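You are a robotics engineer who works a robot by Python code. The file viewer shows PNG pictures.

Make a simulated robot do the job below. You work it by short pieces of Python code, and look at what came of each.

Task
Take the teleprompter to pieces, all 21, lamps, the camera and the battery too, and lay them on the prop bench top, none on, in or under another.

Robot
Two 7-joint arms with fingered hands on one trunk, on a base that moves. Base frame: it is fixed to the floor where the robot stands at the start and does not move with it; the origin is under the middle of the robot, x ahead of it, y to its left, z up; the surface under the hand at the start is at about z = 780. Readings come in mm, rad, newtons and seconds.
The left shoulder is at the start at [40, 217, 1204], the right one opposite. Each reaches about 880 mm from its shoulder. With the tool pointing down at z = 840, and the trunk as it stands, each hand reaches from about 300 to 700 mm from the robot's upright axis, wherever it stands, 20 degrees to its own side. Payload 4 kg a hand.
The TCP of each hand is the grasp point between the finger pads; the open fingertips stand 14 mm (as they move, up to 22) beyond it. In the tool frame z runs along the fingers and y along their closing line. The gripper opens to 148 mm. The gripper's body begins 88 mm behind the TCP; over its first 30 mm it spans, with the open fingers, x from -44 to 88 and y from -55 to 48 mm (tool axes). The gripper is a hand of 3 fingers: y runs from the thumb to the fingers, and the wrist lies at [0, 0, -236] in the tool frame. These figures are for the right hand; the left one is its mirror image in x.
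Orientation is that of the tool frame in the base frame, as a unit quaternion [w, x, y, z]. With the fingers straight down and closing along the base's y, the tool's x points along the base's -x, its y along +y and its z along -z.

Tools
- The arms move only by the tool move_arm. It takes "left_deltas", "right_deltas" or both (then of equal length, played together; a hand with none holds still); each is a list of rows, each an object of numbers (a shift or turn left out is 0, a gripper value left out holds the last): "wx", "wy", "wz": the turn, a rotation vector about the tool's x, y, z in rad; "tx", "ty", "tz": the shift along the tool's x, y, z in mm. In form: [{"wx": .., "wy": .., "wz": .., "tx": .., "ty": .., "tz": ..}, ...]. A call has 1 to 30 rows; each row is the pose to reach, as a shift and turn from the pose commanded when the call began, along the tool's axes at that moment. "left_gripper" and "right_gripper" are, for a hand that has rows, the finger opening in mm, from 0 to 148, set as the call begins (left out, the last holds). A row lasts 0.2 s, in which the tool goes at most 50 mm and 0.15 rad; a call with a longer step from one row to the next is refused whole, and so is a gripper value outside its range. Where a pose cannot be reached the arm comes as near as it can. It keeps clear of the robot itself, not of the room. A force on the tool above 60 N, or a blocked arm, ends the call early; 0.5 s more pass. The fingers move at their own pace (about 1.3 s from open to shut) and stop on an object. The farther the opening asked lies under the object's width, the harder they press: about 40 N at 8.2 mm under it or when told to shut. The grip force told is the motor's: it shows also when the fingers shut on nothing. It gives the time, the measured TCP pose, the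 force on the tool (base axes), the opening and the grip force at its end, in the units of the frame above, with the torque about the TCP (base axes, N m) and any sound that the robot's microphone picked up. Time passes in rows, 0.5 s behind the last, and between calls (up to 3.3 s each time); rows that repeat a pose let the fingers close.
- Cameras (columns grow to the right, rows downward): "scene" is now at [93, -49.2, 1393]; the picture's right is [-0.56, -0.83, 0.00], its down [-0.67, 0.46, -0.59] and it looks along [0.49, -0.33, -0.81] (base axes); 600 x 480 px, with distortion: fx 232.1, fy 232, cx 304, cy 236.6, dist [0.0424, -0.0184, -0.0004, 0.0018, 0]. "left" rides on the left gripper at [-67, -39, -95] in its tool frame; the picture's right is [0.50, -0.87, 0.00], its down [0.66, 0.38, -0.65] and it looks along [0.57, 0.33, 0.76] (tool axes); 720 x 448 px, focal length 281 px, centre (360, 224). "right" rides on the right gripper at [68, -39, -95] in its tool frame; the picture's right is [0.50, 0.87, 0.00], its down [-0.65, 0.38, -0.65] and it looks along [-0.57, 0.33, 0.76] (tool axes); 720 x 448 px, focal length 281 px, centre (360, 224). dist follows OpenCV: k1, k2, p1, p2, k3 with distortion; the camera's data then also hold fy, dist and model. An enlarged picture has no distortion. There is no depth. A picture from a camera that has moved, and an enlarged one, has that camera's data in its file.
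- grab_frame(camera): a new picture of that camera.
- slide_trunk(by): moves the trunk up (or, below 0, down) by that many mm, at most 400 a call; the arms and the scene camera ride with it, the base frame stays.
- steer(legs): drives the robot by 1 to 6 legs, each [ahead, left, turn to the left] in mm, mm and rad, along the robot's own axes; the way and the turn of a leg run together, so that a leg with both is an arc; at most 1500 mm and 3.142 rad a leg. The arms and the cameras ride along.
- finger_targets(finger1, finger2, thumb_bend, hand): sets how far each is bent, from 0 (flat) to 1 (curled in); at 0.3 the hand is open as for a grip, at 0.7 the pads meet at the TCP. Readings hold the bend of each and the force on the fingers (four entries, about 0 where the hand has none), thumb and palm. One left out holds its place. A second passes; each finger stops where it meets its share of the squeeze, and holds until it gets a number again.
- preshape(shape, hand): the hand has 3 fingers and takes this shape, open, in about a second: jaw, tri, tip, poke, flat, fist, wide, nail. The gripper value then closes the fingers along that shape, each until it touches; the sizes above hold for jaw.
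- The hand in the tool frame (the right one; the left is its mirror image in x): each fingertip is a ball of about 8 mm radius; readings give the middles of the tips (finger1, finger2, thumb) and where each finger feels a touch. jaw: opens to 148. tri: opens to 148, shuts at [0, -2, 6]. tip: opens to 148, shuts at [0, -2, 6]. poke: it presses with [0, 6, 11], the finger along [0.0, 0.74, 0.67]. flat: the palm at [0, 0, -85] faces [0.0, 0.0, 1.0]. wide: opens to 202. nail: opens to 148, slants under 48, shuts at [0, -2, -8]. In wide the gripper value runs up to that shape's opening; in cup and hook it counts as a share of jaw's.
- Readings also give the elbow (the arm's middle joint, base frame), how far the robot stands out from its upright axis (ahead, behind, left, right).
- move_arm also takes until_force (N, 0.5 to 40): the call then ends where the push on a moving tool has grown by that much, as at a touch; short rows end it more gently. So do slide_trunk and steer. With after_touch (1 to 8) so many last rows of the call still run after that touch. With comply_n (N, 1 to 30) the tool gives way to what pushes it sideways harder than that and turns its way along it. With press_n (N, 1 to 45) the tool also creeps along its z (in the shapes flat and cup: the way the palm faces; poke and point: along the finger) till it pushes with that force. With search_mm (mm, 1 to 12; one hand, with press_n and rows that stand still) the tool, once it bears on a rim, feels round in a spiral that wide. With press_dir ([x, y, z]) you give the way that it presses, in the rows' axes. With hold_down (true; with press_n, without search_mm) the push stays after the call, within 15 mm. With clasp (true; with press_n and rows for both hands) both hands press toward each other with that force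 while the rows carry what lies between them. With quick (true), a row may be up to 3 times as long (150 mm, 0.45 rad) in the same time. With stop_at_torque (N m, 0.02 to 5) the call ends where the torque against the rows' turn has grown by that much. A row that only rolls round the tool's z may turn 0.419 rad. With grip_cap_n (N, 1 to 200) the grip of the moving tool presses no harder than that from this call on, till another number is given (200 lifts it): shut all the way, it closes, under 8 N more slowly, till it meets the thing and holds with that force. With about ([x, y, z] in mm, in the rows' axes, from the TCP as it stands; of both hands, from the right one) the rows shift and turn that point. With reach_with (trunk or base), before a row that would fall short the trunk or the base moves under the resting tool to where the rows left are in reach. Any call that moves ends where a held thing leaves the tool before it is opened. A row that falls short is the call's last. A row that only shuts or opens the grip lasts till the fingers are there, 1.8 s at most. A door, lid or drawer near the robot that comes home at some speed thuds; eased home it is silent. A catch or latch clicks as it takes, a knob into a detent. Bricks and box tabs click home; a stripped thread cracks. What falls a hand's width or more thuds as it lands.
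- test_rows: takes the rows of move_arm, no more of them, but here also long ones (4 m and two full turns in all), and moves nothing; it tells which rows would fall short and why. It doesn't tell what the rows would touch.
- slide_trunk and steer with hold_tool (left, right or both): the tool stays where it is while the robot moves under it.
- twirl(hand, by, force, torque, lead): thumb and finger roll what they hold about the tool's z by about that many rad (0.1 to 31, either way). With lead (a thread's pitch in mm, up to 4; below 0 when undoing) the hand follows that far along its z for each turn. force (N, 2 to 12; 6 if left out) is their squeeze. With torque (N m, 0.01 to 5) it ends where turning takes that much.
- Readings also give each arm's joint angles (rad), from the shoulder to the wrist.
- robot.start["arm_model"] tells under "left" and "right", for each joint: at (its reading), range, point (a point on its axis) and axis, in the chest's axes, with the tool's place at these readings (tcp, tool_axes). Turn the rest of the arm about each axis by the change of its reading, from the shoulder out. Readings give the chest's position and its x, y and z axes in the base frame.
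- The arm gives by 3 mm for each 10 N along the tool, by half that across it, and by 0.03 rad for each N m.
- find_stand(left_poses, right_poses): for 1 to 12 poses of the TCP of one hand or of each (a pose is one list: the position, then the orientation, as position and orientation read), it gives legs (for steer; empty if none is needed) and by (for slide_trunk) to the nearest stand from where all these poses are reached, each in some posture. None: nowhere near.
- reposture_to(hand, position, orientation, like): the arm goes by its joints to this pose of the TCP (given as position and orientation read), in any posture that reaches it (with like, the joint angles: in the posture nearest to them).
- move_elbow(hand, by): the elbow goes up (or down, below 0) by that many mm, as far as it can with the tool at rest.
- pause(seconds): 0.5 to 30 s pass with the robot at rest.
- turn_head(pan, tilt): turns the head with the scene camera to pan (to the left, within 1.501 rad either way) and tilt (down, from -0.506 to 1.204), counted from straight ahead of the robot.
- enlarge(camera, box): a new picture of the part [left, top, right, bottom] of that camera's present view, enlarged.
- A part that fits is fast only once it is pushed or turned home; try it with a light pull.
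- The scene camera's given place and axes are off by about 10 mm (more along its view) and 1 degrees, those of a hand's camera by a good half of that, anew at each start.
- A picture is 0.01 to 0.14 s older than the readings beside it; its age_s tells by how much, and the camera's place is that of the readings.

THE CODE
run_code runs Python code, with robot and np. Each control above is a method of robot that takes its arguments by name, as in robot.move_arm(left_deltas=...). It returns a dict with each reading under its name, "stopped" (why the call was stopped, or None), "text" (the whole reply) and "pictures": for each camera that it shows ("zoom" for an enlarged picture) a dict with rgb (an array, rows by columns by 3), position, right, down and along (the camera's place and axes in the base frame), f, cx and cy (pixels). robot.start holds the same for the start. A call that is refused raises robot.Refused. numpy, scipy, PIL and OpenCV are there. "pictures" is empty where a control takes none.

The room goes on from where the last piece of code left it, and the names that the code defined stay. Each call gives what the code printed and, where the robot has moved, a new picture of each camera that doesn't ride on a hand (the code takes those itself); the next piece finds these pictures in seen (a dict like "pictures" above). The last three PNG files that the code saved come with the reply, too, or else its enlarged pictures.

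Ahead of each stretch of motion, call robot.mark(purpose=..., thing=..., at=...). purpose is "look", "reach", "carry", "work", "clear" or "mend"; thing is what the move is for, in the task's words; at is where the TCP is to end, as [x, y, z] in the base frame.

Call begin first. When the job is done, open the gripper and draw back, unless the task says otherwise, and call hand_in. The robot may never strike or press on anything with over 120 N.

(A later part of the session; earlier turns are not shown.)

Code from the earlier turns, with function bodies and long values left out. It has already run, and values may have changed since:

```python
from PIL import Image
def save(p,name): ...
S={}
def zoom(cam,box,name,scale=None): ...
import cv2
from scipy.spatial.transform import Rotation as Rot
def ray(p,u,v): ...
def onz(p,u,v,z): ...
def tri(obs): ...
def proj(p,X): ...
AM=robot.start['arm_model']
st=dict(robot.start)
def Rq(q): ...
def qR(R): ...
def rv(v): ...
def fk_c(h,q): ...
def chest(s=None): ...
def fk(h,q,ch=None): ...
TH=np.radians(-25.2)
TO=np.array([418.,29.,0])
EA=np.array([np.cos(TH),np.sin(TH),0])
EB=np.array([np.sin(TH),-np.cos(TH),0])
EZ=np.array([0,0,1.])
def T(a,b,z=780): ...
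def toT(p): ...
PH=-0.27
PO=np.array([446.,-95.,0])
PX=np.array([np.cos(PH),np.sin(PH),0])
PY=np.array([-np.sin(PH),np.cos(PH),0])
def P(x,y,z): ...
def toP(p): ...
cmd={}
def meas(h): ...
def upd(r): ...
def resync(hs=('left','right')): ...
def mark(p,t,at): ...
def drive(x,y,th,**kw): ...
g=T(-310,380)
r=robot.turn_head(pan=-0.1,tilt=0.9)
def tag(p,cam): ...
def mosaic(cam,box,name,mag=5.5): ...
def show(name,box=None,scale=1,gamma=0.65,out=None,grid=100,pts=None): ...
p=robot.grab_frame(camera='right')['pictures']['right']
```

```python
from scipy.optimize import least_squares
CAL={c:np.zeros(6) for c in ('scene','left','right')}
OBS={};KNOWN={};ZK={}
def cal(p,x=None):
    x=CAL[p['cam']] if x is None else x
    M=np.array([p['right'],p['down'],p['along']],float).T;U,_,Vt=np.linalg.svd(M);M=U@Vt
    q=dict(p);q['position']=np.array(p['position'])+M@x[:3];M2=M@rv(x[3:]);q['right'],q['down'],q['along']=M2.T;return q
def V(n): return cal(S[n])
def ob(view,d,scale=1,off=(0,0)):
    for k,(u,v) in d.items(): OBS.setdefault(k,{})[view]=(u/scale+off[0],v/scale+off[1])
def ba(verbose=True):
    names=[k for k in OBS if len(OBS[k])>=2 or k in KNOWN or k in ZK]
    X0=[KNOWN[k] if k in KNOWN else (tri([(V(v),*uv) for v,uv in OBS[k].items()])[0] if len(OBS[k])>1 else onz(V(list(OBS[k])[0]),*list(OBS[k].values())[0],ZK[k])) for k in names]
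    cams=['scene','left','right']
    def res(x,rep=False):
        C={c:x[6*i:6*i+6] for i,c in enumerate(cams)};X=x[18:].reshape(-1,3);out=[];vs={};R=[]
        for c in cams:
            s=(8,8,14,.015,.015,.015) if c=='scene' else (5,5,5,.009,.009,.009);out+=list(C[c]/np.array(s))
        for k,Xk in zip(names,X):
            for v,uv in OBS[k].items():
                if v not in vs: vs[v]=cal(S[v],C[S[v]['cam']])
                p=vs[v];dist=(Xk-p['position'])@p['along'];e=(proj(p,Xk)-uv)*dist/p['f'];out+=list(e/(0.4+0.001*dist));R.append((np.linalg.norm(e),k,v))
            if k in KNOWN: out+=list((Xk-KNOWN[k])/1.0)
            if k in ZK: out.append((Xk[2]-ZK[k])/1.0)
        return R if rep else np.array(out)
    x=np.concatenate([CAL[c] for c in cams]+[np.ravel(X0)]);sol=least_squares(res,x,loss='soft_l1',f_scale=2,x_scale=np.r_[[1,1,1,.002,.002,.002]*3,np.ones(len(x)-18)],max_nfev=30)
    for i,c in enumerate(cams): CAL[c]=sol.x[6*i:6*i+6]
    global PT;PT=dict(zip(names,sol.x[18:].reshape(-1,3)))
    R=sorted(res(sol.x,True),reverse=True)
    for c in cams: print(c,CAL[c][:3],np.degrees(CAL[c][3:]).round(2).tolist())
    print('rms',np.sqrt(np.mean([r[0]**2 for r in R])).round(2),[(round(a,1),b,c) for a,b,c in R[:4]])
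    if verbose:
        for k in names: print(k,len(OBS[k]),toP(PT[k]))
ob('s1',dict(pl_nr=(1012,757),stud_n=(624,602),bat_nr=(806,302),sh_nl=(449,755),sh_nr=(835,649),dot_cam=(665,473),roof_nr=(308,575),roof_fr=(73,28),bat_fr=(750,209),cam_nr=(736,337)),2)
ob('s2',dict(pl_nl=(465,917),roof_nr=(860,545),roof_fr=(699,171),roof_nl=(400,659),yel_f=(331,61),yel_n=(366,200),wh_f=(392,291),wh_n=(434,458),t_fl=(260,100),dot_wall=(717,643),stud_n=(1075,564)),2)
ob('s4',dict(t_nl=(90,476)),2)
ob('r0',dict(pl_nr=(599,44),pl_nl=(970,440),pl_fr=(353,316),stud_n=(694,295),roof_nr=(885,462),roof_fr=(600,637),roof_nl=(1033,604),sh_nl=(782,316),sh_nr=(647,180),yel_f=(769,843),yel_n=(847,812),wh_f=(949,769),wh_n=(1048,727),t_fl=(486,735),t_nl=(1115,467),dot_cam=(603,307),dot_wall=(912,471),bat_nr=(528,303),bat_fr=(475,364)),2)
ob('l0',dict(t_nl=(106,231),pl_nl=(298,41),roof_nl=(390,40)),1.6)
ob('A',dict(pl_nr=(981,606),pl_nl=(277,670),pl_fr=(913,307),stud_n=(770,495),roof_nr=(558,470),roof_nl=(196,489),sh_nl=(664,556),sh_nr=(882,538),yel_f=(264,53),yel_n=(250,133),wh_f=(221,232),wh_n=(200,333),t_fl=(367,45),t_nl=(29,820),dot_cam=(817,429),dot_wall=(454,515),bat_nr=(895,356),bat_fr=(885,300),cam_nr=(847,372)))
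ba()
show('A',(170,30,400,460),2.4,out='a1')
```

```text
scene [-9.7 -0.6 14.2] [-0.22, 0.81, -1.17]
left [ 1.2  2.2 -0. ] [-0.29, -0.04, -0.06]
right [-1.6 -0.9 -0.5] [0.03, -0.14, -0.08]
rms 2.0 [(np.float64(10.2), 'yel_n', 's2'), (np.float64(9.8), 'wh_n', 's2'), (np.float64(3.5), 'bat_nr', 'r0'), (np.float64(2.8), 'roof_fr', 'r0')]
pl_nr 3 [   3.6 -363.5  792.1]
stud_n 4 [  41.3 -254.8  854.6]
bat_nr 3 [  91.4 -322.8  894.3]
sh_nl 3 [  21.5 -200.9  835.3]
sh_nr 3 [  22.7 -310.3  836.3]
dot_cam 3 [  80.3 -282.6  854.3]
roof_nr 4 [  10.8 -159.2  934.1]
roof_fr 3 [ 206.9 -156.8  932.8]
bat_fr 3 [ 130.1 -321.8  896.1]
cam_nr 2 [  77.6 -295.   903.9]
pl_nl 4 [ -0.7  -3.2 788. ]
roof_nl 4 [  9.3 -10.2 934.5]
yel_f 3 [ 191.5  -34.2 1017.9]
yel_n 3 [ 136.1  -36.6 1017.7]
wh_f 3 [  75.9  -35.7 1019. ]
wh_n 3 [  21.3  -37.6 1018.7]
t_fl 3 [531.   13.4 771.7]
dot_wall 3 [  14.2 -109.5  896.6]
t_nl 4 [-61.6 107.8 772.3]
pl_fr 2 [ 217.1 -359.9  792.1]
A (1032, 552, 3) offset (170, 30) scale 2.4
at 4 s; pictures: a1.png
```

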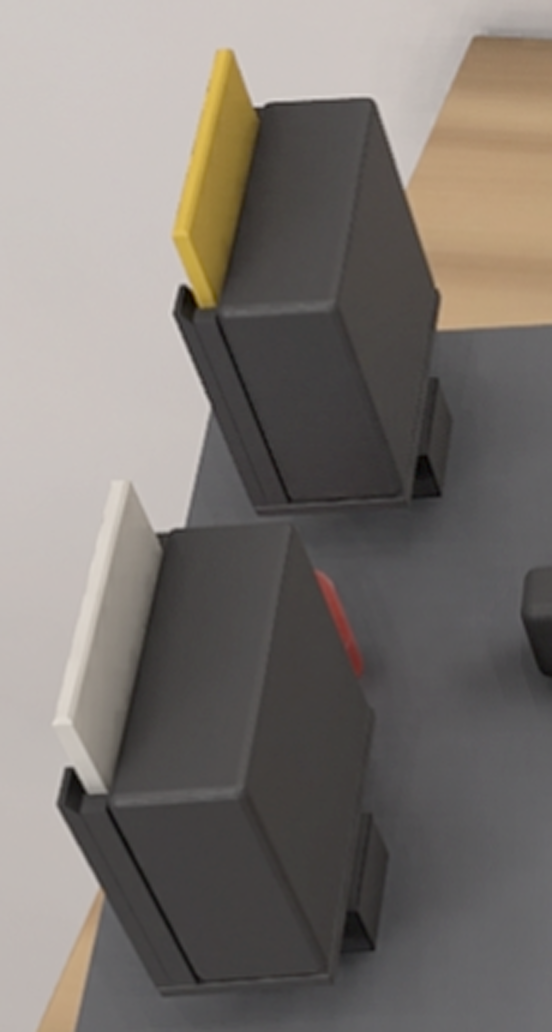

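```python
del OBS['yel_n']['s2'],OBS['wh_n']['s2']
ba(False)
from scipy.spatial.transform import Slerp
def Rt(az,tilt=0,lean=None):
    """tool y at azimuth az (deg, base) when upright; then the wrist leans by tilt toward azimuth lean"""
    a=np.radians(az);y=np.array([np.cos(a),np.sin(a),0]);z=-EZ;R=np.array([np.cross(y,z),y,z]).T
    l=np.radians(az if lean is None else lean);d=np.array([np.cos(l),np.sin(l),0])
    return rv(np.cross(EZ,d)*np.radians(tilt))@R
AZP=np.degrees(PH);AZT=np.degrees(TH)
def ang(R1,R2): return Rot.from_matrix(R1.T@R2).magnitude()
def plan(p0,R0,wps,v=42,w=0.135,blend=25,ease=True,v0=None,v1=None):
    ps=[np.array(p0,float)]+[np.array(x[0],float) for x in wps];Rs=[R0]
    for x in wps: Rs.append(x[1] if x[1] is not None else Rs[-1])
    vs=[(x[2] if len(x)>2 else v) for x in wps]
    dur=[max(np.linalg.norm(ps[i+1]-ps[i])/vs[i],ang(Rs[i],Rs[i+1])/w,1e-3) for i in range(len(wps))]
    t=np.r_[0,np.cumsum(dur)];dt=0.05;sig=blend/42.;pad=int(np.ceil(sig/dt))*1
    n=max(int(np.ceil(t[-1]/dt)),2);tt=np.linspace(0,t[-1],n+1)
    Pp=np.array([np.interp(tt,t,np.array(ps)[:,k]) for k in range(3)]).T
    Q=Slerp(t,Rot.from_matrix(np.array(Rs)))(np.clip(tt,0,t[-1])).as_quat()
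    for i in range(1,len(Q)):
        if Q[i]@Q[i-1]<0: Q[i]*=-1
    D=np.c_[Pp,Q]
    if pad>0:
        k=np.hanning(2*pad+3)[1:-1];k/=k.sum();D=np.r_[np.repeat(D[:1],2*pad,0),D,np.repeat(D[-1:],2*pad,0)]
        D=np.array([np.convolve(D[:,j],k,'valid') for j in range(7)]).T
    N=max(1,int(np.ceil((len(D)-1)*(t[-1]/n if t[-1]>0.2 else dt))));idx=np.linspace(0,len(D)-1,N+1)[1:]
    D=np.array([np.interp(idx,np.arange(len(D)),D[:,j]) for j in range(7)]).T
    return [(d[:3],Rot.from_quat(d[3:]).as_matrix()) for d in D]
def rows(p0,R0,poses):
    out=[]
    for p,R in poses:
        t=R0.T@(p-p0);w=Rot.from_matrix(R0.T@R).as_rotvec()
        out.append(dict(tx=float(t[0]),ty=float(t[1]),tz=float(t[2]),wx=float(w[0]),wy=float(w[1]),wz=float(w[2])))
    return out
def rep(h):
    p,R=meas(h);print(h[0],'P',toP(p),'T',toT(p)[:2],'err',p-cmd[h][0],'%.3f'%ang(R,cmd[h][1]),'F',st[h+'_force'],'M',st[h+'_torque'],'open',st[h+'_opening'],'gf',st[h+'_gripper_force'],st[h+'_finger forces'],'t',st['time_s'])
def extra(r):
    for l in r['text'].split('\n'):
        if not l.startswith(('left_','right_','time_s','trunk travel','robot x','stands out','chest','head pan')) and l.strip(): print('  >',l)
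def run(poses,grips={},quiet=False,**kw):
    n=max(len(v) for v in poses.values());poses={h:v+[v[-1]]*(n-len(v)) for h,v in poses.items()};i=0
    while i<n:
        j=min(n,i+30)
        while j>i+1 and any(max(ang(cmd[h][1],R) for _,R in v[i:j])>3.0 for h,v in poses.items()): j-=1
        a={h+'_deltas':rows(*cmd[h],v[i:j]) for h,v in poses.items()}
        if i==0: a.update({h+'_gripper':float(g) for h,g in grips.items() if g is not None})
        r=robot.move_arm(**a,**kw);upd(r)
        for h,v in poses.items(): cmd[h]=v[j-1]
        i=j
        if r['stopped']: print('STOPPED',r['stopped']);break
    if not quiet:
        extra(r)
        for h in poses: rep(h)
    for h in poses:
        p,R=meas(h)
        if r['stopped'] or np.linalg.norm(p-cmd[h][0])>8 or 'press_n' in kw or 'comply_n' in kw or 'reach_with' in kw: cmd[h]=(p,R)
    return r
def mv(h,wps,grip=None,v=42,w=0.135,blend=25,free=True,hold=0,**kw):
    if free: cmd[h]=(meas(h)[0],cmd[h][1] if ang(cmd[h][1],meas(h)[1])<0.02 else meas(h)[1])
    ps=plan(*cmd[h],wps,v,w,blend);ps+=[ps[-1]]*hold
    return run({h:ps},{h:grip},**kw)
def test(h,wps):
    p0,R0=cmd[h];ps=[];R=R0
    for x in wps: R=x[1] if x[1] is not None else R;ps.append((np.array(x[0],float),R))
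    r=robot.test_rows(**{h+'_deltas':rows(p0,R0,ps)});print(r['text'] if isinstance(r,dict) else r)
def grab(c,name):
    S[name]=tag(robot.grab_frame(camera=c)['pictures'][c],c);return S[name]
resync()
wf=(PT['wh_f']+PT['wh_n'])/2;print(toP(wf))
RL=Rt(AZP+90)
mark('reach','white lamp filter',wf+[0,0,-10])
r=mv('left',[(wf+[0,0,55],RL)],grip=34)
print(r['text'])
grab('left','l1');show('l1',scale=1.5)
```

```text
scene [-8.5 -0.6 16.2] [-0.19, 0.59, -0.89]
left [ 1.5  2.4 -1.2] [-0.31, -0.13, -0.12]
right [-2.  -1.6  0.2] [-0.17, -0.05, 0.1]
rms 0.86 [(np.float64(3.2), 'bat_nr', 'r0'), (np.float64(2.3), 'roof_fr', 'r0'), (np.float64(1.9), 'bat_nr', 'A'), (np.float64(1.8), 'roof_nr', 'A')]
[  49.4  -37.  1020.6]
  > left joints allow a turn about the tool's z of: [1.92, -4.538]
l P [  50.8  -34.4 1076.1] T [134.  125.6] err [2.1 2.2 0.5] 0.003 F [-1.1, 0.2, -0.2] M [-0.01, -0.02, 0.03] open 32.4 gf 0.1 [0.1, 0.0, 0.0, 0.0, 0.0, 0.0] t 6.9
time_s: 6.9
left_position: [485.8, -141.7, 1076.1]
left_orientation: [-0.001, 0.134, 0.991, 0.001]
left_force: [-1.1, 0.2, -0.2]
left_torque: [-0.01, -0.02, 0.03]
left_opening: 32.4
left_gripper_force: 0.1
left_shape: jaw
left_bend: [0.61, 0.61, 0.61]
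left_finger forces: [0.1, 0.0, 0.0, 0.0, 0.0, 0.0]
left_fingertips: [[-20.9, 11.2, 5.4], [20.7, 12.7, 6.3], [-0.3, -25.7, 6.1]]
left_joint angles: [1.85, 0.677, -1.616, 1.819, -2.0, 2.016, -1.096]
left_elbow: [408.3, 127.3, 1285.6]
right_position: [159.5, -722.4, 1160.6]
right_orientation: [-0.001, 0.134, 0.991, 0.0]
right_force: [0.2, -0.1, 0.4]
right_torque: [-0.01, 0.01, 0.03]
right_opening: 147.9
right_gripper_force: 0.0
right_shape: jaw
right_bend: [0.3, 0.3, 0.3]
right_finger forces: [0.0, 0.1, 0.1, 0.0, 0.0, 0.1]
right_fingertips: [[72.2, 40.7, 6.1], [-70.9, 40.9, 6.2], [0.4, -82.0, 5.6]]
right_joint angles: [0.086, 1.918, 0.258, 1.948, -1.871, 2.169, 1.262]
right_elbow: [-115.5, -740.0, 1338.5]
left joints allow a turn about the tool's z of: [1.92, -4.538]
trunk travel left (down, up): [-375.0, 131.0]
robot x, y, heading: [-25.2, -193.8, -0.272]
stands out: [572.0, 276.0, 486.0, 635.0]
chest position: [-19.6, -191.7, 1203.9]
chest axes: [[0.9641, -0.2656, -0.0035], [0.2656, 0.9641, 0.001], [0.0031, -0.0019, 1.0]]
head pan, tilt: [-0.101, 0.901]
l1 (672, 1080, 3) offset (0, 0) scale 1.5
at 7 s; pictures: scene, l1.png
```

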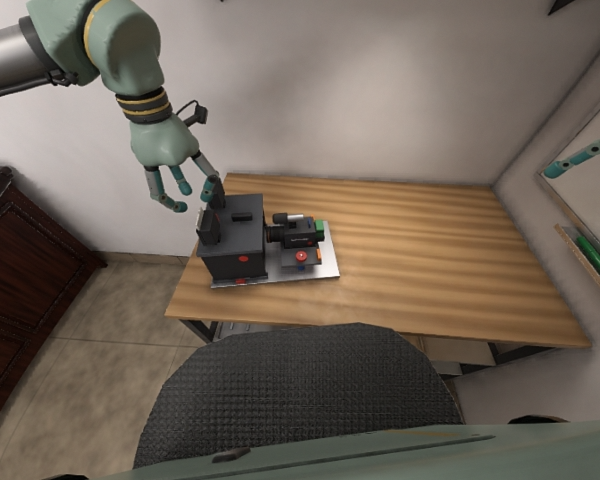

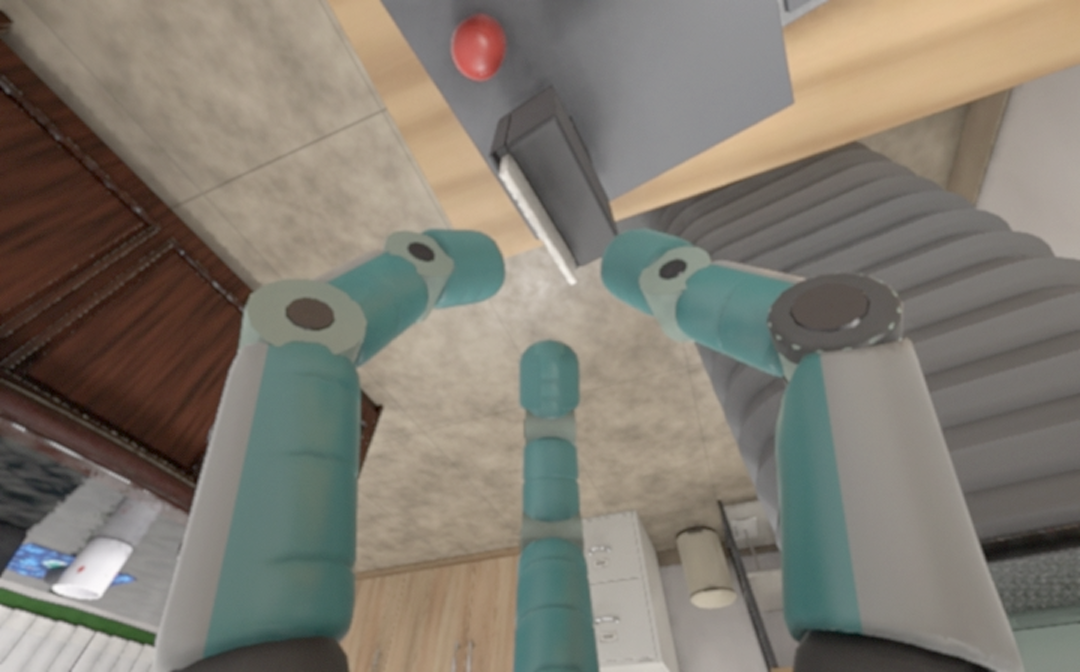

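```python
mosaic('scene',[115,105,245,265],'B');show('B',scale=1.2)
mosaic('left',[280,0,545,215],'l2',4);show('l2')
```

```text
B (1049, 859, 3) offset (0, 0) scale 1.2
l2 (860, 1060, 3) offset (0, 0) scale 1
at 7 s; pictures: B.png, l2.png
```

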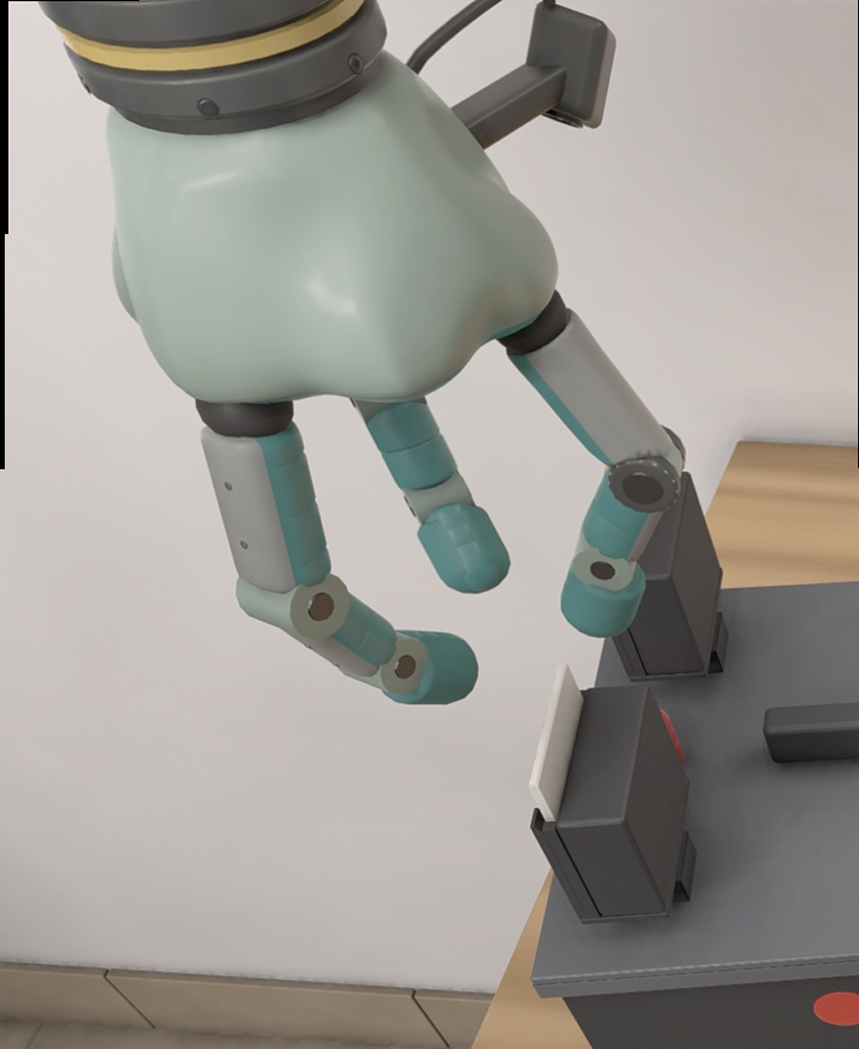

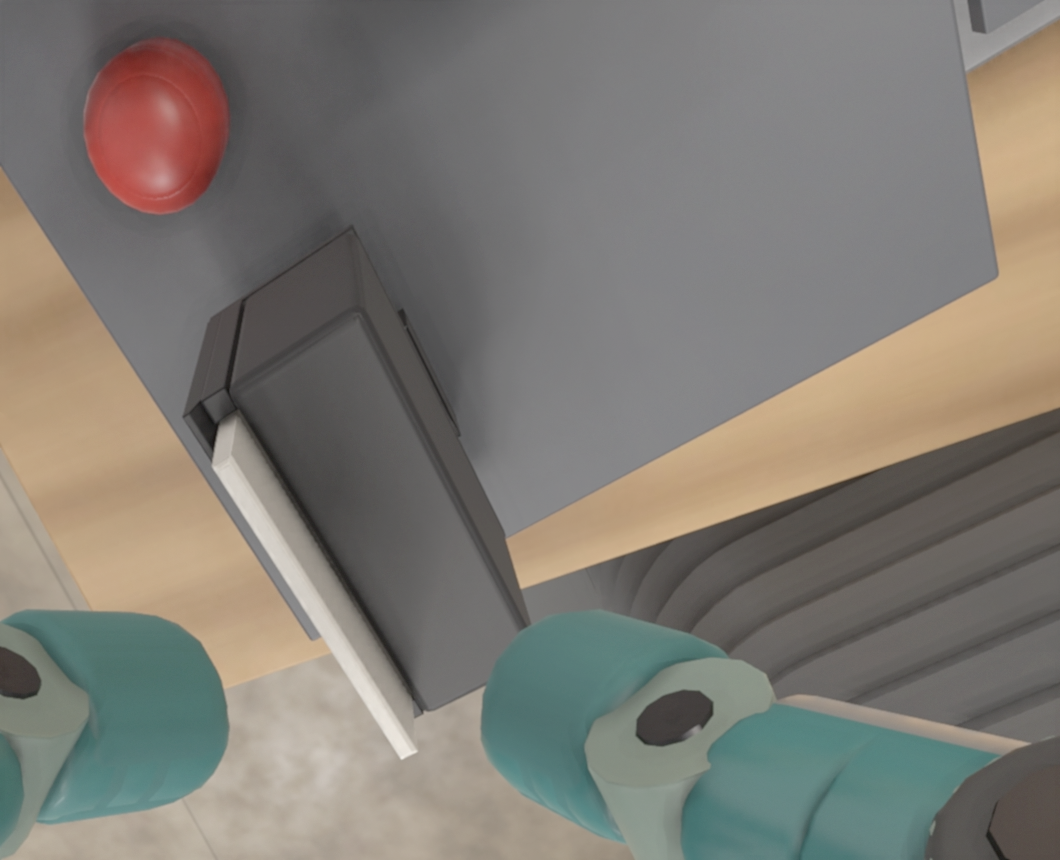

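```python
ob('l2',dict(wh_f=(221,464),wh_n=(409,754),roof_nr=(999,273),roof_nl=(313,641),lampw_fr=(358,314)))
ob('A',dict(lampw_fr=(291,249),lampw_nr=(271,360)))
ob('B',dict(wh_f=(563,664),wh_n=(535,795),roof_nl=(532,983),t_fl=(738,441),dot_wall=(843,1009)),1.2)
ob('A',dict(wh_f=(221,231),wh_n=(197,331),yel_n=(246,129),yel_f=(264,51)))
ba()
def onplane(p,u,v,p0,n):
    o,d=ray(p,u,v);return o+d*((p0-o)@n)/(d@n)
p,R=meas('left')
for nm,view,uv,x in [('mid','B',(643/1.2,488/1.2),11),('dist','B',(602/1.2,570/1.2),10),('mid','l1',(830/1.5,303/1.5),-11),('dist','l1',(673/1.5,269/1.5),-10),('tip','B',(600/1.2,605/1.2),0),('tip','l1',(632/1.5,263/1.5),0),('base','B',(530/1.2,315/1.2),0)]:
    X=onplane(V(view),*uv,p+R[:,0]*x,R[:,0]);print(nm,view,R.T@(X-p))
for uv in [(237,412),(232,392),(186,415)]: print(toP(onplane(V('l2'),*uv,PT['wh_f'],PX)))
for uv in [(96/2.4+170,790/2.4+30),(165/2.4+170,992/2.4+30),(335/2.4+170,980/2.4+30),(243/2.4+170,793/2.4+30),(62/2.4+170,805/2.4+30)]: print(toP(onplane(V('A'),*uv,PT['wh_n']-3*PX,PX)))
```

```text
scene [-14.1  -0.9  13.5] [-0.27, 0.82, -0.57]
left [-0.9  0.8  0.7] [-0.52, -0.35, 0.17]
right [ 1.6  0.2 -0.8] [-0.18, -0.11, 0.47]
rms 0.85 [(np.float64(3.3), 'bat_nr', 'r0'), (np.float64(2.2), 'roof_fr', 'r0'), (np.float64(2.1), 'wh_n', 'B'), (np.float64(1.9), 'bat_nr', 'A')]
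pl_nr 3 [   1.5 -357.8  793.3]
stud_n 4 [  39.9 -250.   856.8]
bat_nr 3 [  89.7 -318.6  895.4]
sh_nl 3 [  20.5 -195.9  838.2]
sh_nr 3 [  21.1 -305.1  837.9]
dot_cam 3 [  78.7 -278.   856.2]
roof_nr 5 [   9.6 -155.   937.5]
roof_fr 3 [ 205.7 -154.3  935.4]
bat_fr 3 [ 128.4 -317.9  897.3]
cam_nr 2 [  75.8 -290.6  905.7]
pl_nl 4 [ -0.7   1.2 793.5]
roof_nl 6 [  9.2  -6.4 938.8]
yel_f 3 [ 191.3  -32.6 1021.6]
yel_n 2 [ 137.6  -33.4 1022.8]
wh_f 5 [  76.2  -33.  1022.6]
wh_n 4 [  22.6  -33.2 1022.4]
t_fl 4 [528.5  13.2 777.2]
dot_wall 4 [  13.8 -105.   900.1]
t_nl 4 [-60.4 111.5 779.3]
pl_fr 2 [ 214.7 -355.9  793.3]
lampw_fr 2 [  79.4  -55.7 1007. ]
mid B [ 11.  -56.8 -43.7]
dist B [ 10.  -37.4 -15.5]
mid l1 [-11.  -56.8 -43.8]
dist l1 [-10. -38. -18.]
tip B [ -0.  -28.8   6.2]
tip l1 [  0.  -28.7   6.1]
base B [ -0.  -40.8 -89.2]
[  76.2  -34.1 1004. ]
[ 76.2 -32.4 992.5]
[ 76.2 -23.6 989.4]
[  19.6  -34.5 1010.5]
[ 19.6 -28.1 956.7]
[ 19.6 -56.6 956.6]
[  19.6  -56.2 1007.4]
[  19.6  -28.3 1007.4]
at 7 s; pictures: none, as the robot has not moved
```

```python
def close(h,cap=12,g=0,n=1,**kw):
    r=run({h:[cmd[h]]*n},{h:g},grip_cap_n=cap,**kw);print('  tips',st[h+'_fingertips'],st[h+'_bend']);return r
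wf=(PT['wh_f']+PT['wh_n'])/2
g=wf+2*PY;g[2]=1023
mark('reach','white lamp filter',g)
r=mv('left',[(g,RL)],grip=24,v=25)
r=close('left',12)
print([l for l in r['text'].split('\n') if 'touch' in l])
mosaic('scene',[165,175,255,255],'C');show('C',scale=1.5)
grab('left','l3');show('l3',scale=1.3)
```

```text
> left joints allow a turn about the tool's z of: [1.92, -4.538]
l P [  50.   -30.5 1023. ] T [132.6 121.8] err [0.8 0.4 0. ] 0.003 F [-0.1, -0.1, 0.7] M [0.04, -0.06, 0.01] open 22.2 gf 0.1 [0.1, 0.0, 0.0, 0.1, 0.2, 0.1] t 8.3
  > left joints allow a turn about the tool's z of: [1.92, -4.538]
l P [  50.4  -30.5 1022.9] T [132.9 121.8] err [ 1.1  0.3 -0.1] 0.003 F [0.5, 0.6, -0.3] M [-0.04, 0.0, -0.01] open 0.7 gf 12.1 [11.4, 11.1, 0.1, 0.1, 12.9, 0.1] t 9.9
  tips [[-6.1, 4.9, 5.6], [5.9, 5.4, 5.5], [-0.1, -9.1, 6.3]] [0.7, 0.7, 0.7]
['left_touch: [[-3.8, 2.3, 6.1], [3.5, 2.2, 5.6], [-0.4, -4.2, 6.6]]']
C (778, 904, 3) offset (0, 0) scale 1.5
l3 (582, 936, 3) offset (0, 0) scale 1.3
at 10 s; pictures: scene, C.png, l3.png
```

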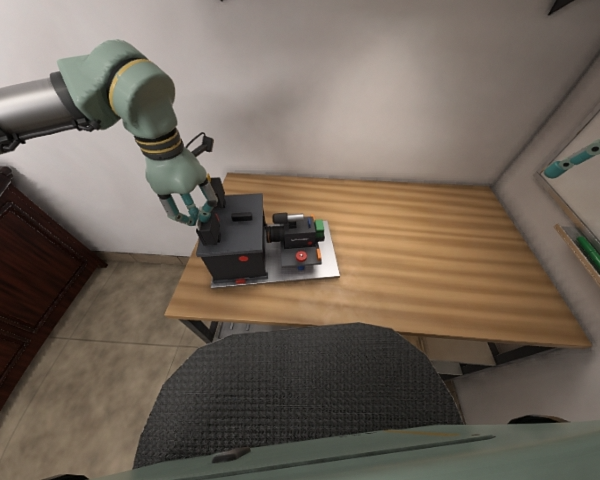

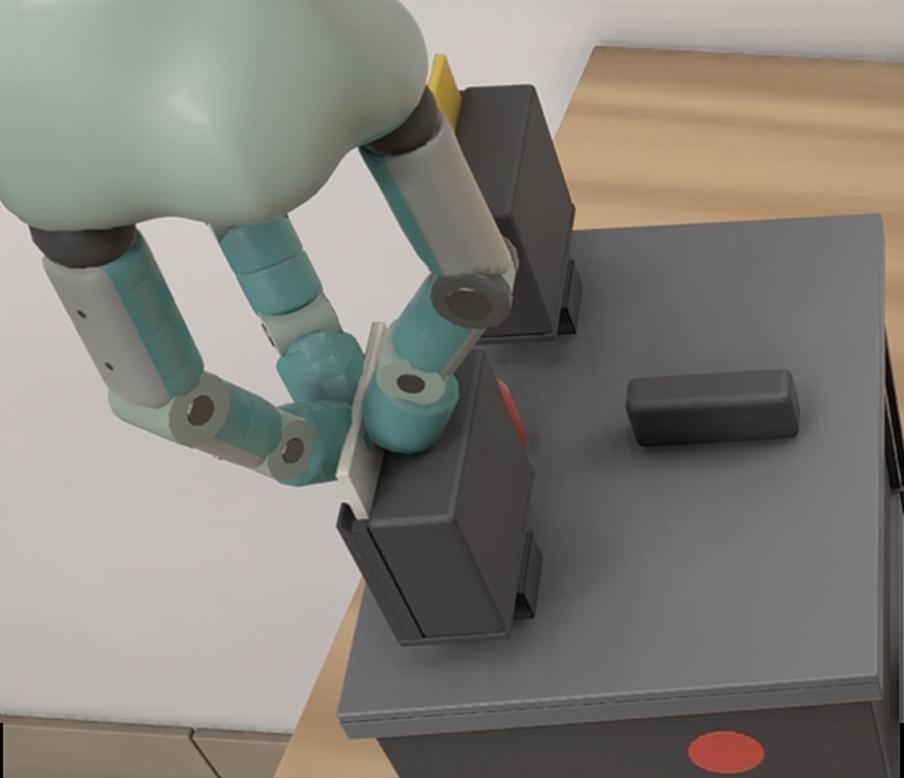

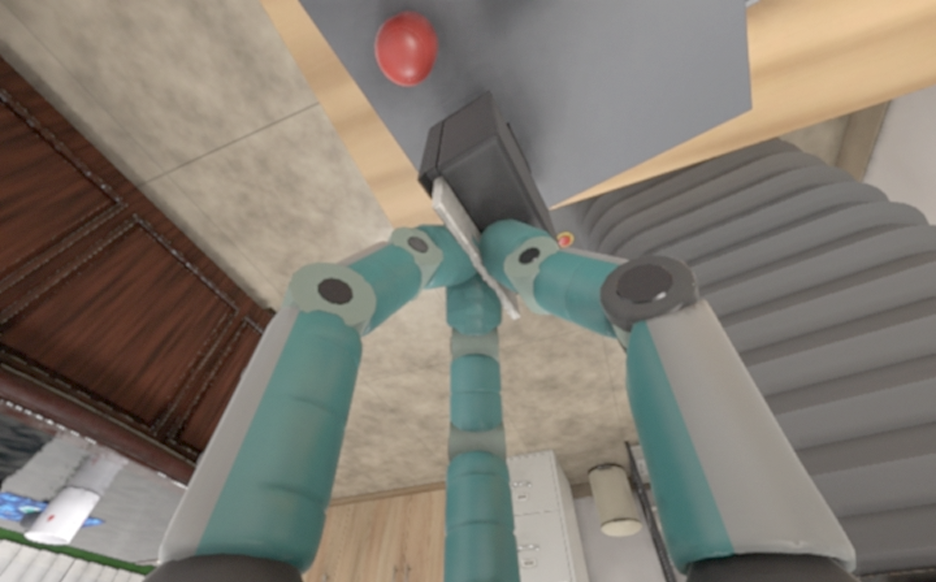

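```python
mark('carry','white lamp filter',T(45,355,805))
p,R=meas('left')
r=mv('left',[(p+[0,0,12],RL,12),(p+[0,0,68],RL,30)])
mosaic('scene',[165,165,255,255],'C');show('C',scale=1.5)
print(st['left_fingertips'])
```

```text
> left joints allow a turn about the tool's z of: [1.92, -4.538]
l P [  47.7  -31.7 1091. ] T [130.5 123.5] err [-2.9 -0.5  0.1] 0.003 F [-0.5, 0.3, 0.6] M [-0.02, -0.02, 0.03] open 1.3 gf 12.2 [12.4, 12.3, 0.1, 0.0, 12.8, 0.1] t 11.5
C (738, 904, 3) offset (0, 0) scale 1.5
[[-6.1, 4.9, 5.6], [5.9, 5.4, 5.5], [-0.1, -9.1, 6.3]]
at 12 s; pictures: scene, C.png
```

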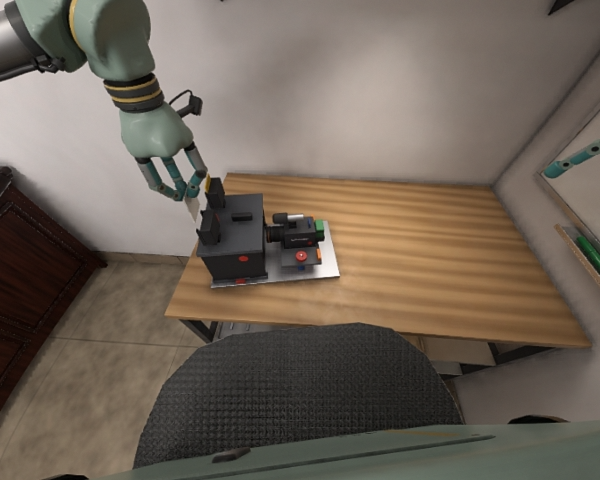

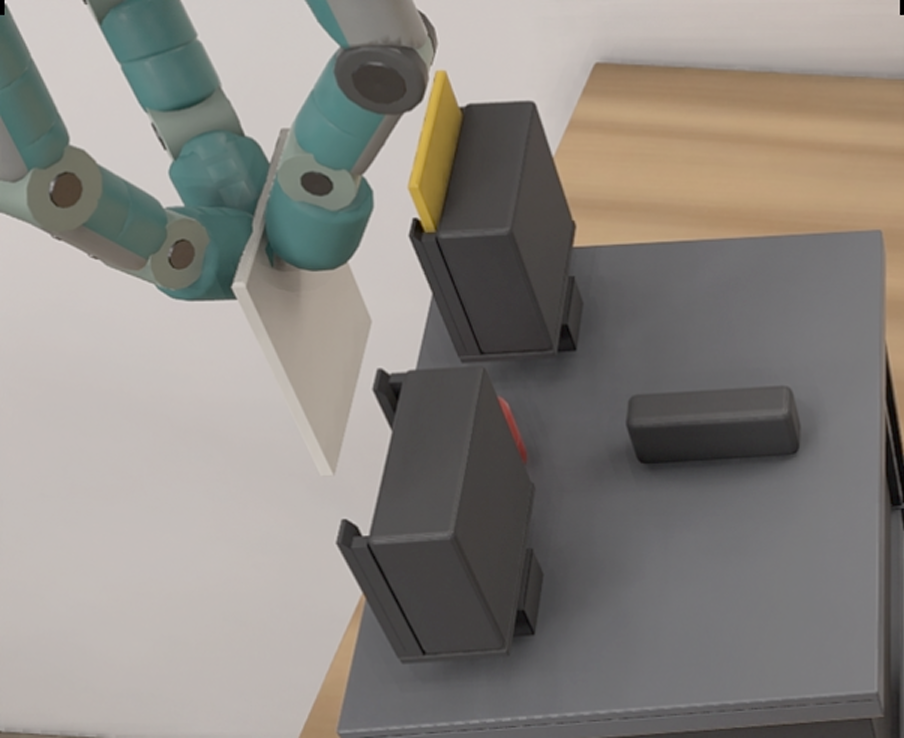

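```python
p,R=meas('left')
for uv in [(238,288),(327,473)]:
    X=onplane(V('C'),uv[0]/1.5,uv[1]/1.5,p+R[:,0]*28,R[:,0]);print(R.T@(X-p))
TZ=779.
# rough hand model (spheres, tool frame) for clearance checks
def handpts(h,op):
    r=op/2+8;k=np.interp(r,[8,25,82],[48,57,66]);kz=np.interp(r,[8,25,82],[-42,-44,-50]);d=np.interp(r,[8,25,82],[22,38,78]);out=[]
    for u in ([0,-1],[.866,.5],[-.866,.5]):
        u=np.array(u);J=[np.r_[u*38,-92],np.r_[u*k,kz],np.r_[u*d,-17],np.r_[u*r,6]]
        for i,rad in enumerate([12,12,10]):
            for s in np.linspace(0,1,4): out.append(np.r_[J[i]*(1-s)+J[i+1]*s,rad if not(i==2 and s==1) else 9])
    for z in (-98,-115,-135):
        for a in np.arange(0,6.28,0.52): out.append([36*np.cos(a),39*np.sin(a),z,10])
    sx=-1 if h=='left' else 1
    out+=[[sx*72,-41,-103,19],[sx*52,-30,-112,10]]
    for z,rad in [(-160,42),(-190,46),(-236,62)]: out.append([0,0,z,rad])
    return np.array(out,float)
BOX={}  # name: (frame, lo, hi)
BOX['table']=('T',[0,0,740],[612,1075,TZ]);BOX['plate']=('P',[0,-358,779],[215,1,793]);BOX['hood']=('P',[8,-157,779],[207,-5,939]);BOX['handle']=('P',[100,-130,939],[116,-75,958])
BOX['lampw']=('P',[18,-60,939],[81,-26,1008]);BOX['lampy']=('P',[133,-60,939],[196,-26,1023]);BOX['tally']=('P',[97,-40,939],[119,-18,970])
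BOX['shelf']=('P',[20,-306,793],[195,-195,858]);BOX['camera']=('P',[75,-320,838],[140,-150,950])
BOX['wallR']=('T',[-1500,1075,0],[700,1200,2500]);BOX['wallB']=('T',[615,-1000,0],[700,1200,2500]);BOX['tray']=('T',[-800,1000,880],[330,1100,1050])
def sdist(X,b):
    fr,lo,hi=b
    Y=np.c_[(X-TO)@EA,(X-TO)@EB,X[:,2]] if fr=='T' else np.c_[(X-PO)@PX,(X-PO)@PY,X[:,2]]
    d=np.maximum(np.array(lo)-Y,Y-np.array(hi));return np.linalg.norm(np.maximum(d,0),axis=1)+np.minimum(d.max(1),0)
def ik(h,p,R,q0,ch=None,it=30):
    c,C=ch or chest();pc=C.T@(p-c);Rc=C.T@R;q=np.array(q0,float);rg=np.array(AM[h]['range'])
    for _ in range(it):
        x,Rx,pts,ax=fk_c(h,q);e=np.r_[(pc-x)/300,Rot.from_matrix(Rc@Rx.T).as_rotvec()]
        if np.linalg.norm(e)<1e-3: break
        J=np.r_[np.cross(ax,x-pts).T/300,ax.T];m=np.minimum(q-rg[:,0],rg[:,1]-q);W=np.diag(np.clip(m/0.3,0.02,1))
        dq=W@J.T@np.linalg.solve(J@W@J.T+1e-3*np.eye(6),e);q=np.clip(q+dq*min(1,0.3/np.abs(dq).max()),rg[:,0],rg[:,1])
    return q,np.linalg.norm(e)*300
def check(h,wps,op=20,skip=(),start=None,q0=None,extra_pts=None,ch=None,**kw):
    p0,R0=start or cmd[h];ps=plan(p0,R0,wps,**kw);H=handpts(h,op);best={};q=np.array(q0 if q0 is not None else st[h+'_joint angles']);worst=0
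    if extra_pts is not None: H=np.r_[H,extra_pts]
    for i,(p,R) in enumerate(ps):
        q,e=ik(h,p,R,q,ch);worst=max(worst,e);J=fk(h,q,ch)[2]
        A=np.array([J[3]*(1-s)+J[5]*s for s in np.linspace(0,1,6)]+[J[1]*(1-s)+J[3]*s for s in (.5,.75)])
        X=np.r_[p+H[:,:3]@R.T,A];rad=np.r_[H[:,3],[65]*len(A)]
        for n,b in BOX.items():
            if n in skip: continue
            d=sdist(X,b)-rad;j=d.argmin()
            if d[j]<best.get(n,(1e9,))[0]: best[n]=(d[j],i,H[j,:3].round().tolist() if j<len(H) else 'arm')
    print(len(ps),'rows; ik err %.1f'%worst,'q',np.round(q,2).tolist(),'elbowT',toT(J[3]))
    for n,(d,i,w) in sorted(best.items(),key=lambda x:x[1][0]):
        if d<30: print('  %s %.0f row %d %s'%(n,d,i,w))
    return q
def azv(a): return np.array([np.cos(np.radians(a)),np.sin(np.radians(a)),0])
def layposes(center,az,Lfull,Lc,th=55,hc=21.5):
    """plate lies finally about center; the hand leans to az; returns TCP for a given contact height"""
    d=azv(az);E=center-d*Lfull/2;E[2]=TZ+1.5
    def at(hh,t):
        R=Rt(az,t);C=E+d*np.sqrt(max(Lc**2-hh**2,0))+EZ*hh;return C-R@np.array([0,-1,6]),R
    return at
at=layposes(T(62,375),105,64,58)
pa,Ra=at(33.3,55);pb,Rb=at(20,55)
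wps=[(P(-45,-80,1075),Rt(85,10)),(T(10,300,930),Rt(102,42)),(pa+[0,0,35],Ra)]
check('left',wps+[(pa,Ra),(pb,Rb)],op=5,extra_pts=np.array([[27,0,64,2],[-27,0,64,2]]))
test('left',wps+[(pb,Rb)])
```

```text
[28.  -4.3 -3.1]
[28.  -2.5 57.4]
13 rows; ik err 54.9 q [-0.01, 0.35, -0.64, 2.21, -2.86, 1.22, -0.6] elbowT [-301.3   55.   854.4]
  table -15 row 12 [27.0, 0.0, 64.0]
  lampw 9 row 1 [-27.0, 0.0, 64.0]
  plate 22 row 11 [-27.0, 0.0, 64.0]
left hand would fall short: row 2, 3, 4 (row 2: joint 4 at its end (1 is at the shoulder); short by 90.0 mm and 0.297 rad; another posture of the arm reaches the last pose; with reach_with the robot looks for a place from which the rows are in reach)
left fingertips at the last pose, as now bent (base frame): [[311.0, -312.0, 796.0], [299.0, -314.0, 797.0], [307.0, -321.0, 808.0]]
at 12 s; pictures: scene
```

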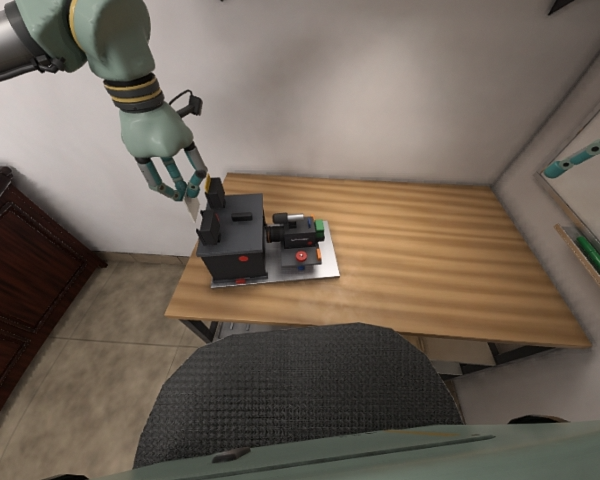

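```python
def tst(h,wps,show_=False,**kw):
    p0,R0=cmd[h];ps=plan(p0,R0,wps,**kw)
    if len(ps)>30: ps=[ps[int(round(i))] for i in np.linspace(0,len(ps)-1,30)]
    r=robot.test_rows(**{h+'_deltas':rows(p0,R0,ps)})
    t=r['text'].split('\n')[0]
    if show_: print(r)
    return t
for q4 in (0.035,0.5,1,1.5,2,2.3,2.51):
    q=list(st['left_joint angles']);q[3]=q4;J=fk_c('left',q)[2];print(q4,np.linalg.norm(J[5]-J[1]).round(),end='; ')
print()
FP=np.array([[27,0,61,0],[-27,0,61,0]])
for az,c in [(105,(62,375)),(90,(62,375)),(75,(62,385)),(65,(62,400)),(65,(62,480))]:
    at=layposes(T(*c),az,61,55);pa,Ra=at(31.5,55);pb,Rb=at(20,55)
    wps=[(P(-55,-60,1095),Rt(75,0)),(T(20,c[1]-70,900),Rt((az+75)/2,20)),(pa+[0,0,25],Ra),(pa,Ra)]
    print(az,c);check('left',wps,op=5,extra_pts=FP);print(tst('left',wps,az==105))
```

```text
0.035 644.0; 0.5 638.0; 1 595.0; 1.5 515.0; 2 405.0; 2.3 328.0; 2.51 270.0; 
105 (62, 375)
15 rows; ik err 55.0 q [0.06, 0.37, -0.71, 2.23, -2.86, 1.23, -0.51] elbowT [-281.    43.8  858.8]
  table 1 row 14 [27.0, 0.0, 61.0]
  lampw 23 row 0 [-27.0, 0.0, 61.0]
  plate 24 row 14 [-27.0, 0.0, 61.0]
  hood 28 row 12 [-72.0, -41.0, -103.0]
{'stopped': None, 'text': 'left hand would fall short: row 12, 13, 14, 15 (row 12: joint 5 at its end (1 is at the shoulder); short by 14.0 mm and 0.105 rad; another posture of the arm reaches the last pose; with reach_with the robot looks for a place from which the rows are in reach)\nleft fingertips at the last pose, as now bent (base frame): [[313.0, -319.0, 808.0], [301.0, -321.0, 809.0], [309.0, -328.0, 819.0]]', 'left hand would fall short': 'row 12, 13, 14, 15 (row 12: joint 5 at its end (1 is at the shoulder); short by 14.0 mm and 0.105 rad; another posture of the arm reaches the last pose; with reach_with the robot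 looks for a place from which the rows are in reach)', 'left fingertips at the last pose, as now bent (base frame)': [[313.0, -319.0, 808.0], [301.0, -321.0, 809.0], [309.0, -328.0, 819.0]], 'pictures': {}}
left hand would fall short: row 12, 13, 14, 15 (row 12: joint 5 at its end (1 is at the shoulder); short by 14.0 mm and 0.105 rad; another posture of the arm reaches the last pose; with reach_with the robot looks for a place from which the rows are in reach)
90 (62, 375)
15 rows; ik err 0.2 q [0.63, 0.67, -1.34, 2.12, -2.64, 0.75, -0.12] elbowT [-154.6  -67.   962.1]
  table 1 row 14 [27.0, 0.0, 61.0]
  hood 7 row 14 [-72.0, -41.0, -103.0]
  lampw 23 row 0 [-27.0, 0.0, 61.0]
  plate 28 row 14 [-27.0, 0.0, 61.0]
every row is in reach
75 (62, 385)
15 rows; ik err 0.2 q [0.73, 0.63, -1.34, 1.96, -2.07, 0.76, -0.72] elbowT [-125.   -59.6  975.7]
  table 1 row 14 [27.0, 0.0, 61.0]
  hood 10 row 14 arm
  lampw 19 row 14 arm
  plate 22 row 14 [-43.0, 25.0, -42.0]
  shelf 30 row 14 [-43.0, 25.0, -42.0]
every row is in reach
65 (62, 400)
16 rows; ik err 0.1 q [0.78, 0.55, -1.32, 1.83, -1.85, 0.89, -1.06] elbowT [-101.   -39.1  976.6]
  hood -24 row 15 arm
  lampw -11 row 15 arm
  table 1 row 15 [27.0, 0.0, 61.0]
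  plate 17 row 15 [-43.0, 25.0, -42.0]
  shelf 21 row 15 [-43.0, 25.0, -42.0]
every row is in reach
65 (62, 480)
17 rows; ik err 0.2 q [0.79, 0.36, -1.37, 1.78, -2.03, 0.87, -0.85] elbowT [-71.   21.  960.2]
  hood -11 row 16 arm
  table 1 row 16 [27.0, 0.0, 61.0]
  lampw 22 row 0 [-27.0, 0.0, 61.0]
  plate 25 row 16 [-43.0, 25.0, -42.0]
every row is in reach
at 12 s; pictures: scene
```

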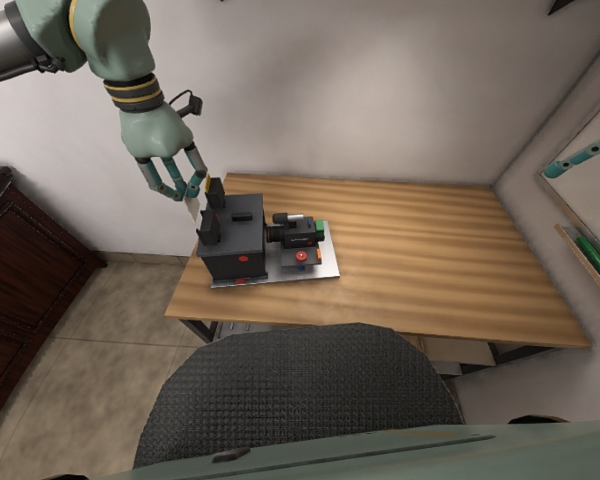

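```python
at=layposes(T(65,515),92,61,55);pa,Ra=at(31.5,55);pb,Rb=at(20,55)
wps=[(P(-50,-90,1090),Rt(78,0)),(T(25,420,910),Rt(86,25)),(pa+[0,0,14],Ra)]
check('left',wps+[(pb,Rb)],op=5,extra_pts=FP);t=tst('left',wps+[(pb,Rb)]);print(t)
if t.startswith('every'):
    mark('carry','white lamp filter',pb)
    r=mv('left',wps,blend=50);print(st['left_joint angles'],toT(st['left_elbow']))
    mosaic('left',[270,130,450,290],'l4',4);show('l4')
    u,v=proj(S['sc1'],pa);mosaic('scene',[u-60,v-45,u+45,v+35],'C');show('C',scale=1.5)
```

```text
16 rows; ik err 41.0 q [0.4, 0.24, -1.16, 1.98, -2.86, 1.09, -0.28] elbowT [-164.8   79.5  875.9]
  table -11 row 15 [27.0, 0.0, 61.0]
  lampw 21 row 1 [-27.0, 0.0, 61.0]
left hand would fall short: row 13, 14, 15, 16 (row 13: joint 5 at its end (1 is at the shoulder); short by 8.0 mm and 0.035 rad; another posture of the arm reaches the last pose; with reach_with the robot looks for a place from which the rows are in reach)
at 12 s; pictures: scene
```

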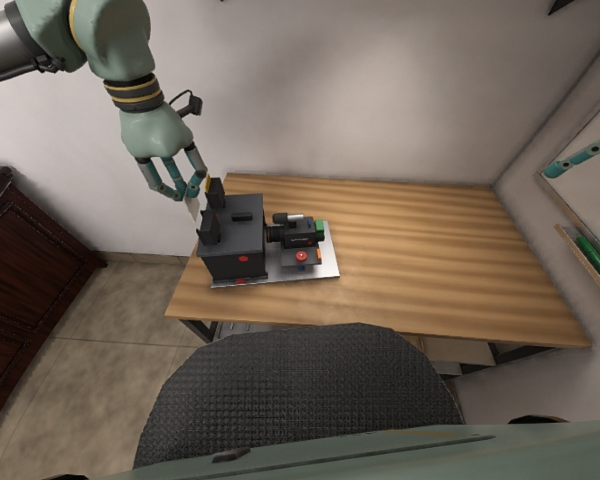

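```python
for c in [(65,500),(62,420)]:
  for az in (76,82,87):
    for th in (48,55):
        at=layposes(T(*c),az,61,55);pa,Ra=at(55*np.cos(np.radians(th)),th);pb,Rb=at(20,th)
        wps=[(P(-50,-90,1090),Rt(76,0)),(T(30,c[1]-90,910),Rt(az,25)),(pa+[0,0,14],Ra),(pb,Rb)]
        print(c,az,th,end=' ');check('left',wps,op=5,skip=('table','lampy'));print('   ',tst('left',wps)[:90])
```

```text
(65, 500) 76 48 15 rows; ik err 0.2 q [0.79, 0.31, -1.44, 1.88, -2.51, 0.97, -0.34] elbowT [-65.8  39.  955.3]
    every row is in reach
(65, 500) 76 55 16 rows; ik err 0.2 q [0.72, 0.35, -1.4, 1.86, -2.41, 0.8, -0.42] elbowT [-87.2  27.9 942. ]
  shelf 30 row 15 [-72.0, -41.0, -103.0]
    every row is in reach
(65, 500) 82 48 15 rows; ik err 0.2 q [0.78, 0.31, -1.47, 1.94, -2.7, 0.99, -0.12] elbowT [-69.3  39.  952.1]
    every row is in reach
(65, 500) 82 55 16 rows; ik err 0.2 q [0.7, 0.36, -1.44, 1.92, -2.65, 0.81, -0.16] elbowT [-92.8  27.  937.9]
    every row is in reach
(65, 500) 87 48 15 rows; ik err 0.2 q [0.79, 0.31, -1.53, 1.98, -2.86, 1.01, 0.08] elbowT [-66.5  40.2 954.1]
    left hand would fall short: row 14 (row 14: joint 5 at its end (1 is at the shoulder); sho
(65, 500) 87 55 16 rows; ik err 0.2 q [0.71, 0.35, -1.49, 1.97, -2.86, 0.83, 0.07] elbowT [-93.   27.9 937.3]
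    every row is in reach
(62, 420) 76 48 14 rows; ik err 0.2 q [0.77, 0.52, -1.38, 1.97, -2.35, 0.93, -0.49] elbowT [-99.2 -28.3 968.9]
  hood 21 row 13 arm
  plate 24 row 13 [-43.0, 25.0, -42.0]
    every row is in reach
(62, 420) 76 55 14 rows; ik err 0.2 q [0.7, 0.55, -1.35, 1.93, -2.2, 0.76, -0.62] elbowT [-119.7  -36.5  959.1]
  hood 19 row 13 arm
  plate 20 row 13 [-43.0, 25.0, -42.0]
  shelf 24 row 13 [-72.0, -41.0, -103.0]
    every row is in reach
(62, 420) 82 48 14 rows; ik err 0.2 q [0.75, 0.52, -1.4, 2.03, -2.55, 0.93, -0.27] elbowT [-105.9  -29.5  964.2]
    every row is in reach
(62, 420) 82 55 14 rows; ik err 0.2 q [0.68, 0.56, -1.37, 2.0, -2.44, 0.74, -0.34] elbowT [-128.1  -38.7  954.7]
  plate 28 row 13 [-43.0, 25.0, -42.0]
  shelf 29 row 13 [-72.0, -41.0, -103.0]
    every row is in reach
(62, 420) 87 48 14 rows; ik err 0.2 q [0.73, 0.52, -1.43, 2.08, -2.71, 0.95, -0.09] elbowT [-109.3  -28.8  960.9]
    every row is in reach
(62, 420) 87 55 14 rows; ik err 0.2 q [0.66, 0.57, -1.39, 2.05, -2.65, 0.75, -0.12] elbowT [-133.9  -38.3  950.4]
    every row is in reach
at 12 s; pictures: scene
```

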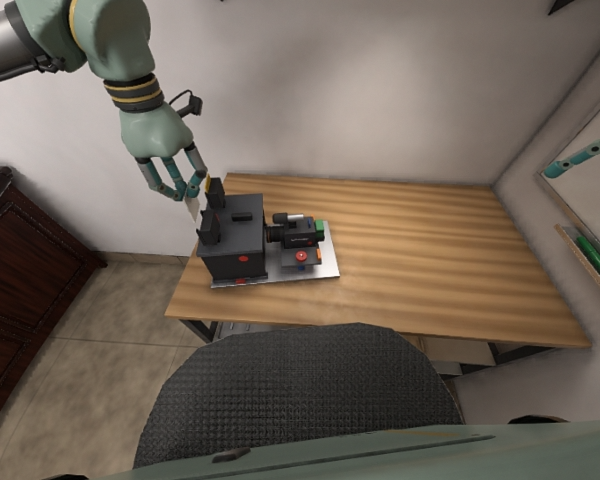

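```python
at=layposes(T(62,500),82,61,55);pa,Ra=at(31.5,55);pb,Rb=at(20,55)
wps=[(P(-50,-90,1090),Rt(76,0)),(T(30,410,910),Rt(82,25)),(pa+[0,0,14],Ra)]
mark('carry','white lamp filter',pb)
r=mv('left',wps,blend=50);print(st['left_joint angles'],toT(st['left_elbow']))
mosaic('left',[270,130,450,290],'l4',4);show('l4')
def look(X,name='C',w=100,h=80,scale=1.5,pts=None,gamma=0.65):
    u,v=proj(cal(S['scN']),X);mosaic('scene',[u-w/2,v-h/2,u+w/2,v+h/2],name);show(name,scale=scale,gamma=gamma)
S['scN']=S['sc1']
look(pa)
```

```text
> left joints allow a turn about the tool's z of: [3.316, -2.094]
l P [ -85.9 -371.3  830.1] T [ 56.2 480.7] err [0.2 0.  1.5] 0.005 F [-0.4, 0.6, -0.9] M [0.01, 0.03, -0.03] open 1.3 gf 11.6 [0.1, 0.0, 0.1, 0.0, 12.6, 0.0] t 15.2
[0.735, 0.349, -1.419, 2.011, -2.704, 0.909, -0.108] [-82.2  29.5 940.3]
l4 (640, 720, 3) offset (0, 0) scale 1
C (778, 976, 3) offset (0, 0) scale 1.5
at 15 s; pictures: scene, l4.png, C.png
```

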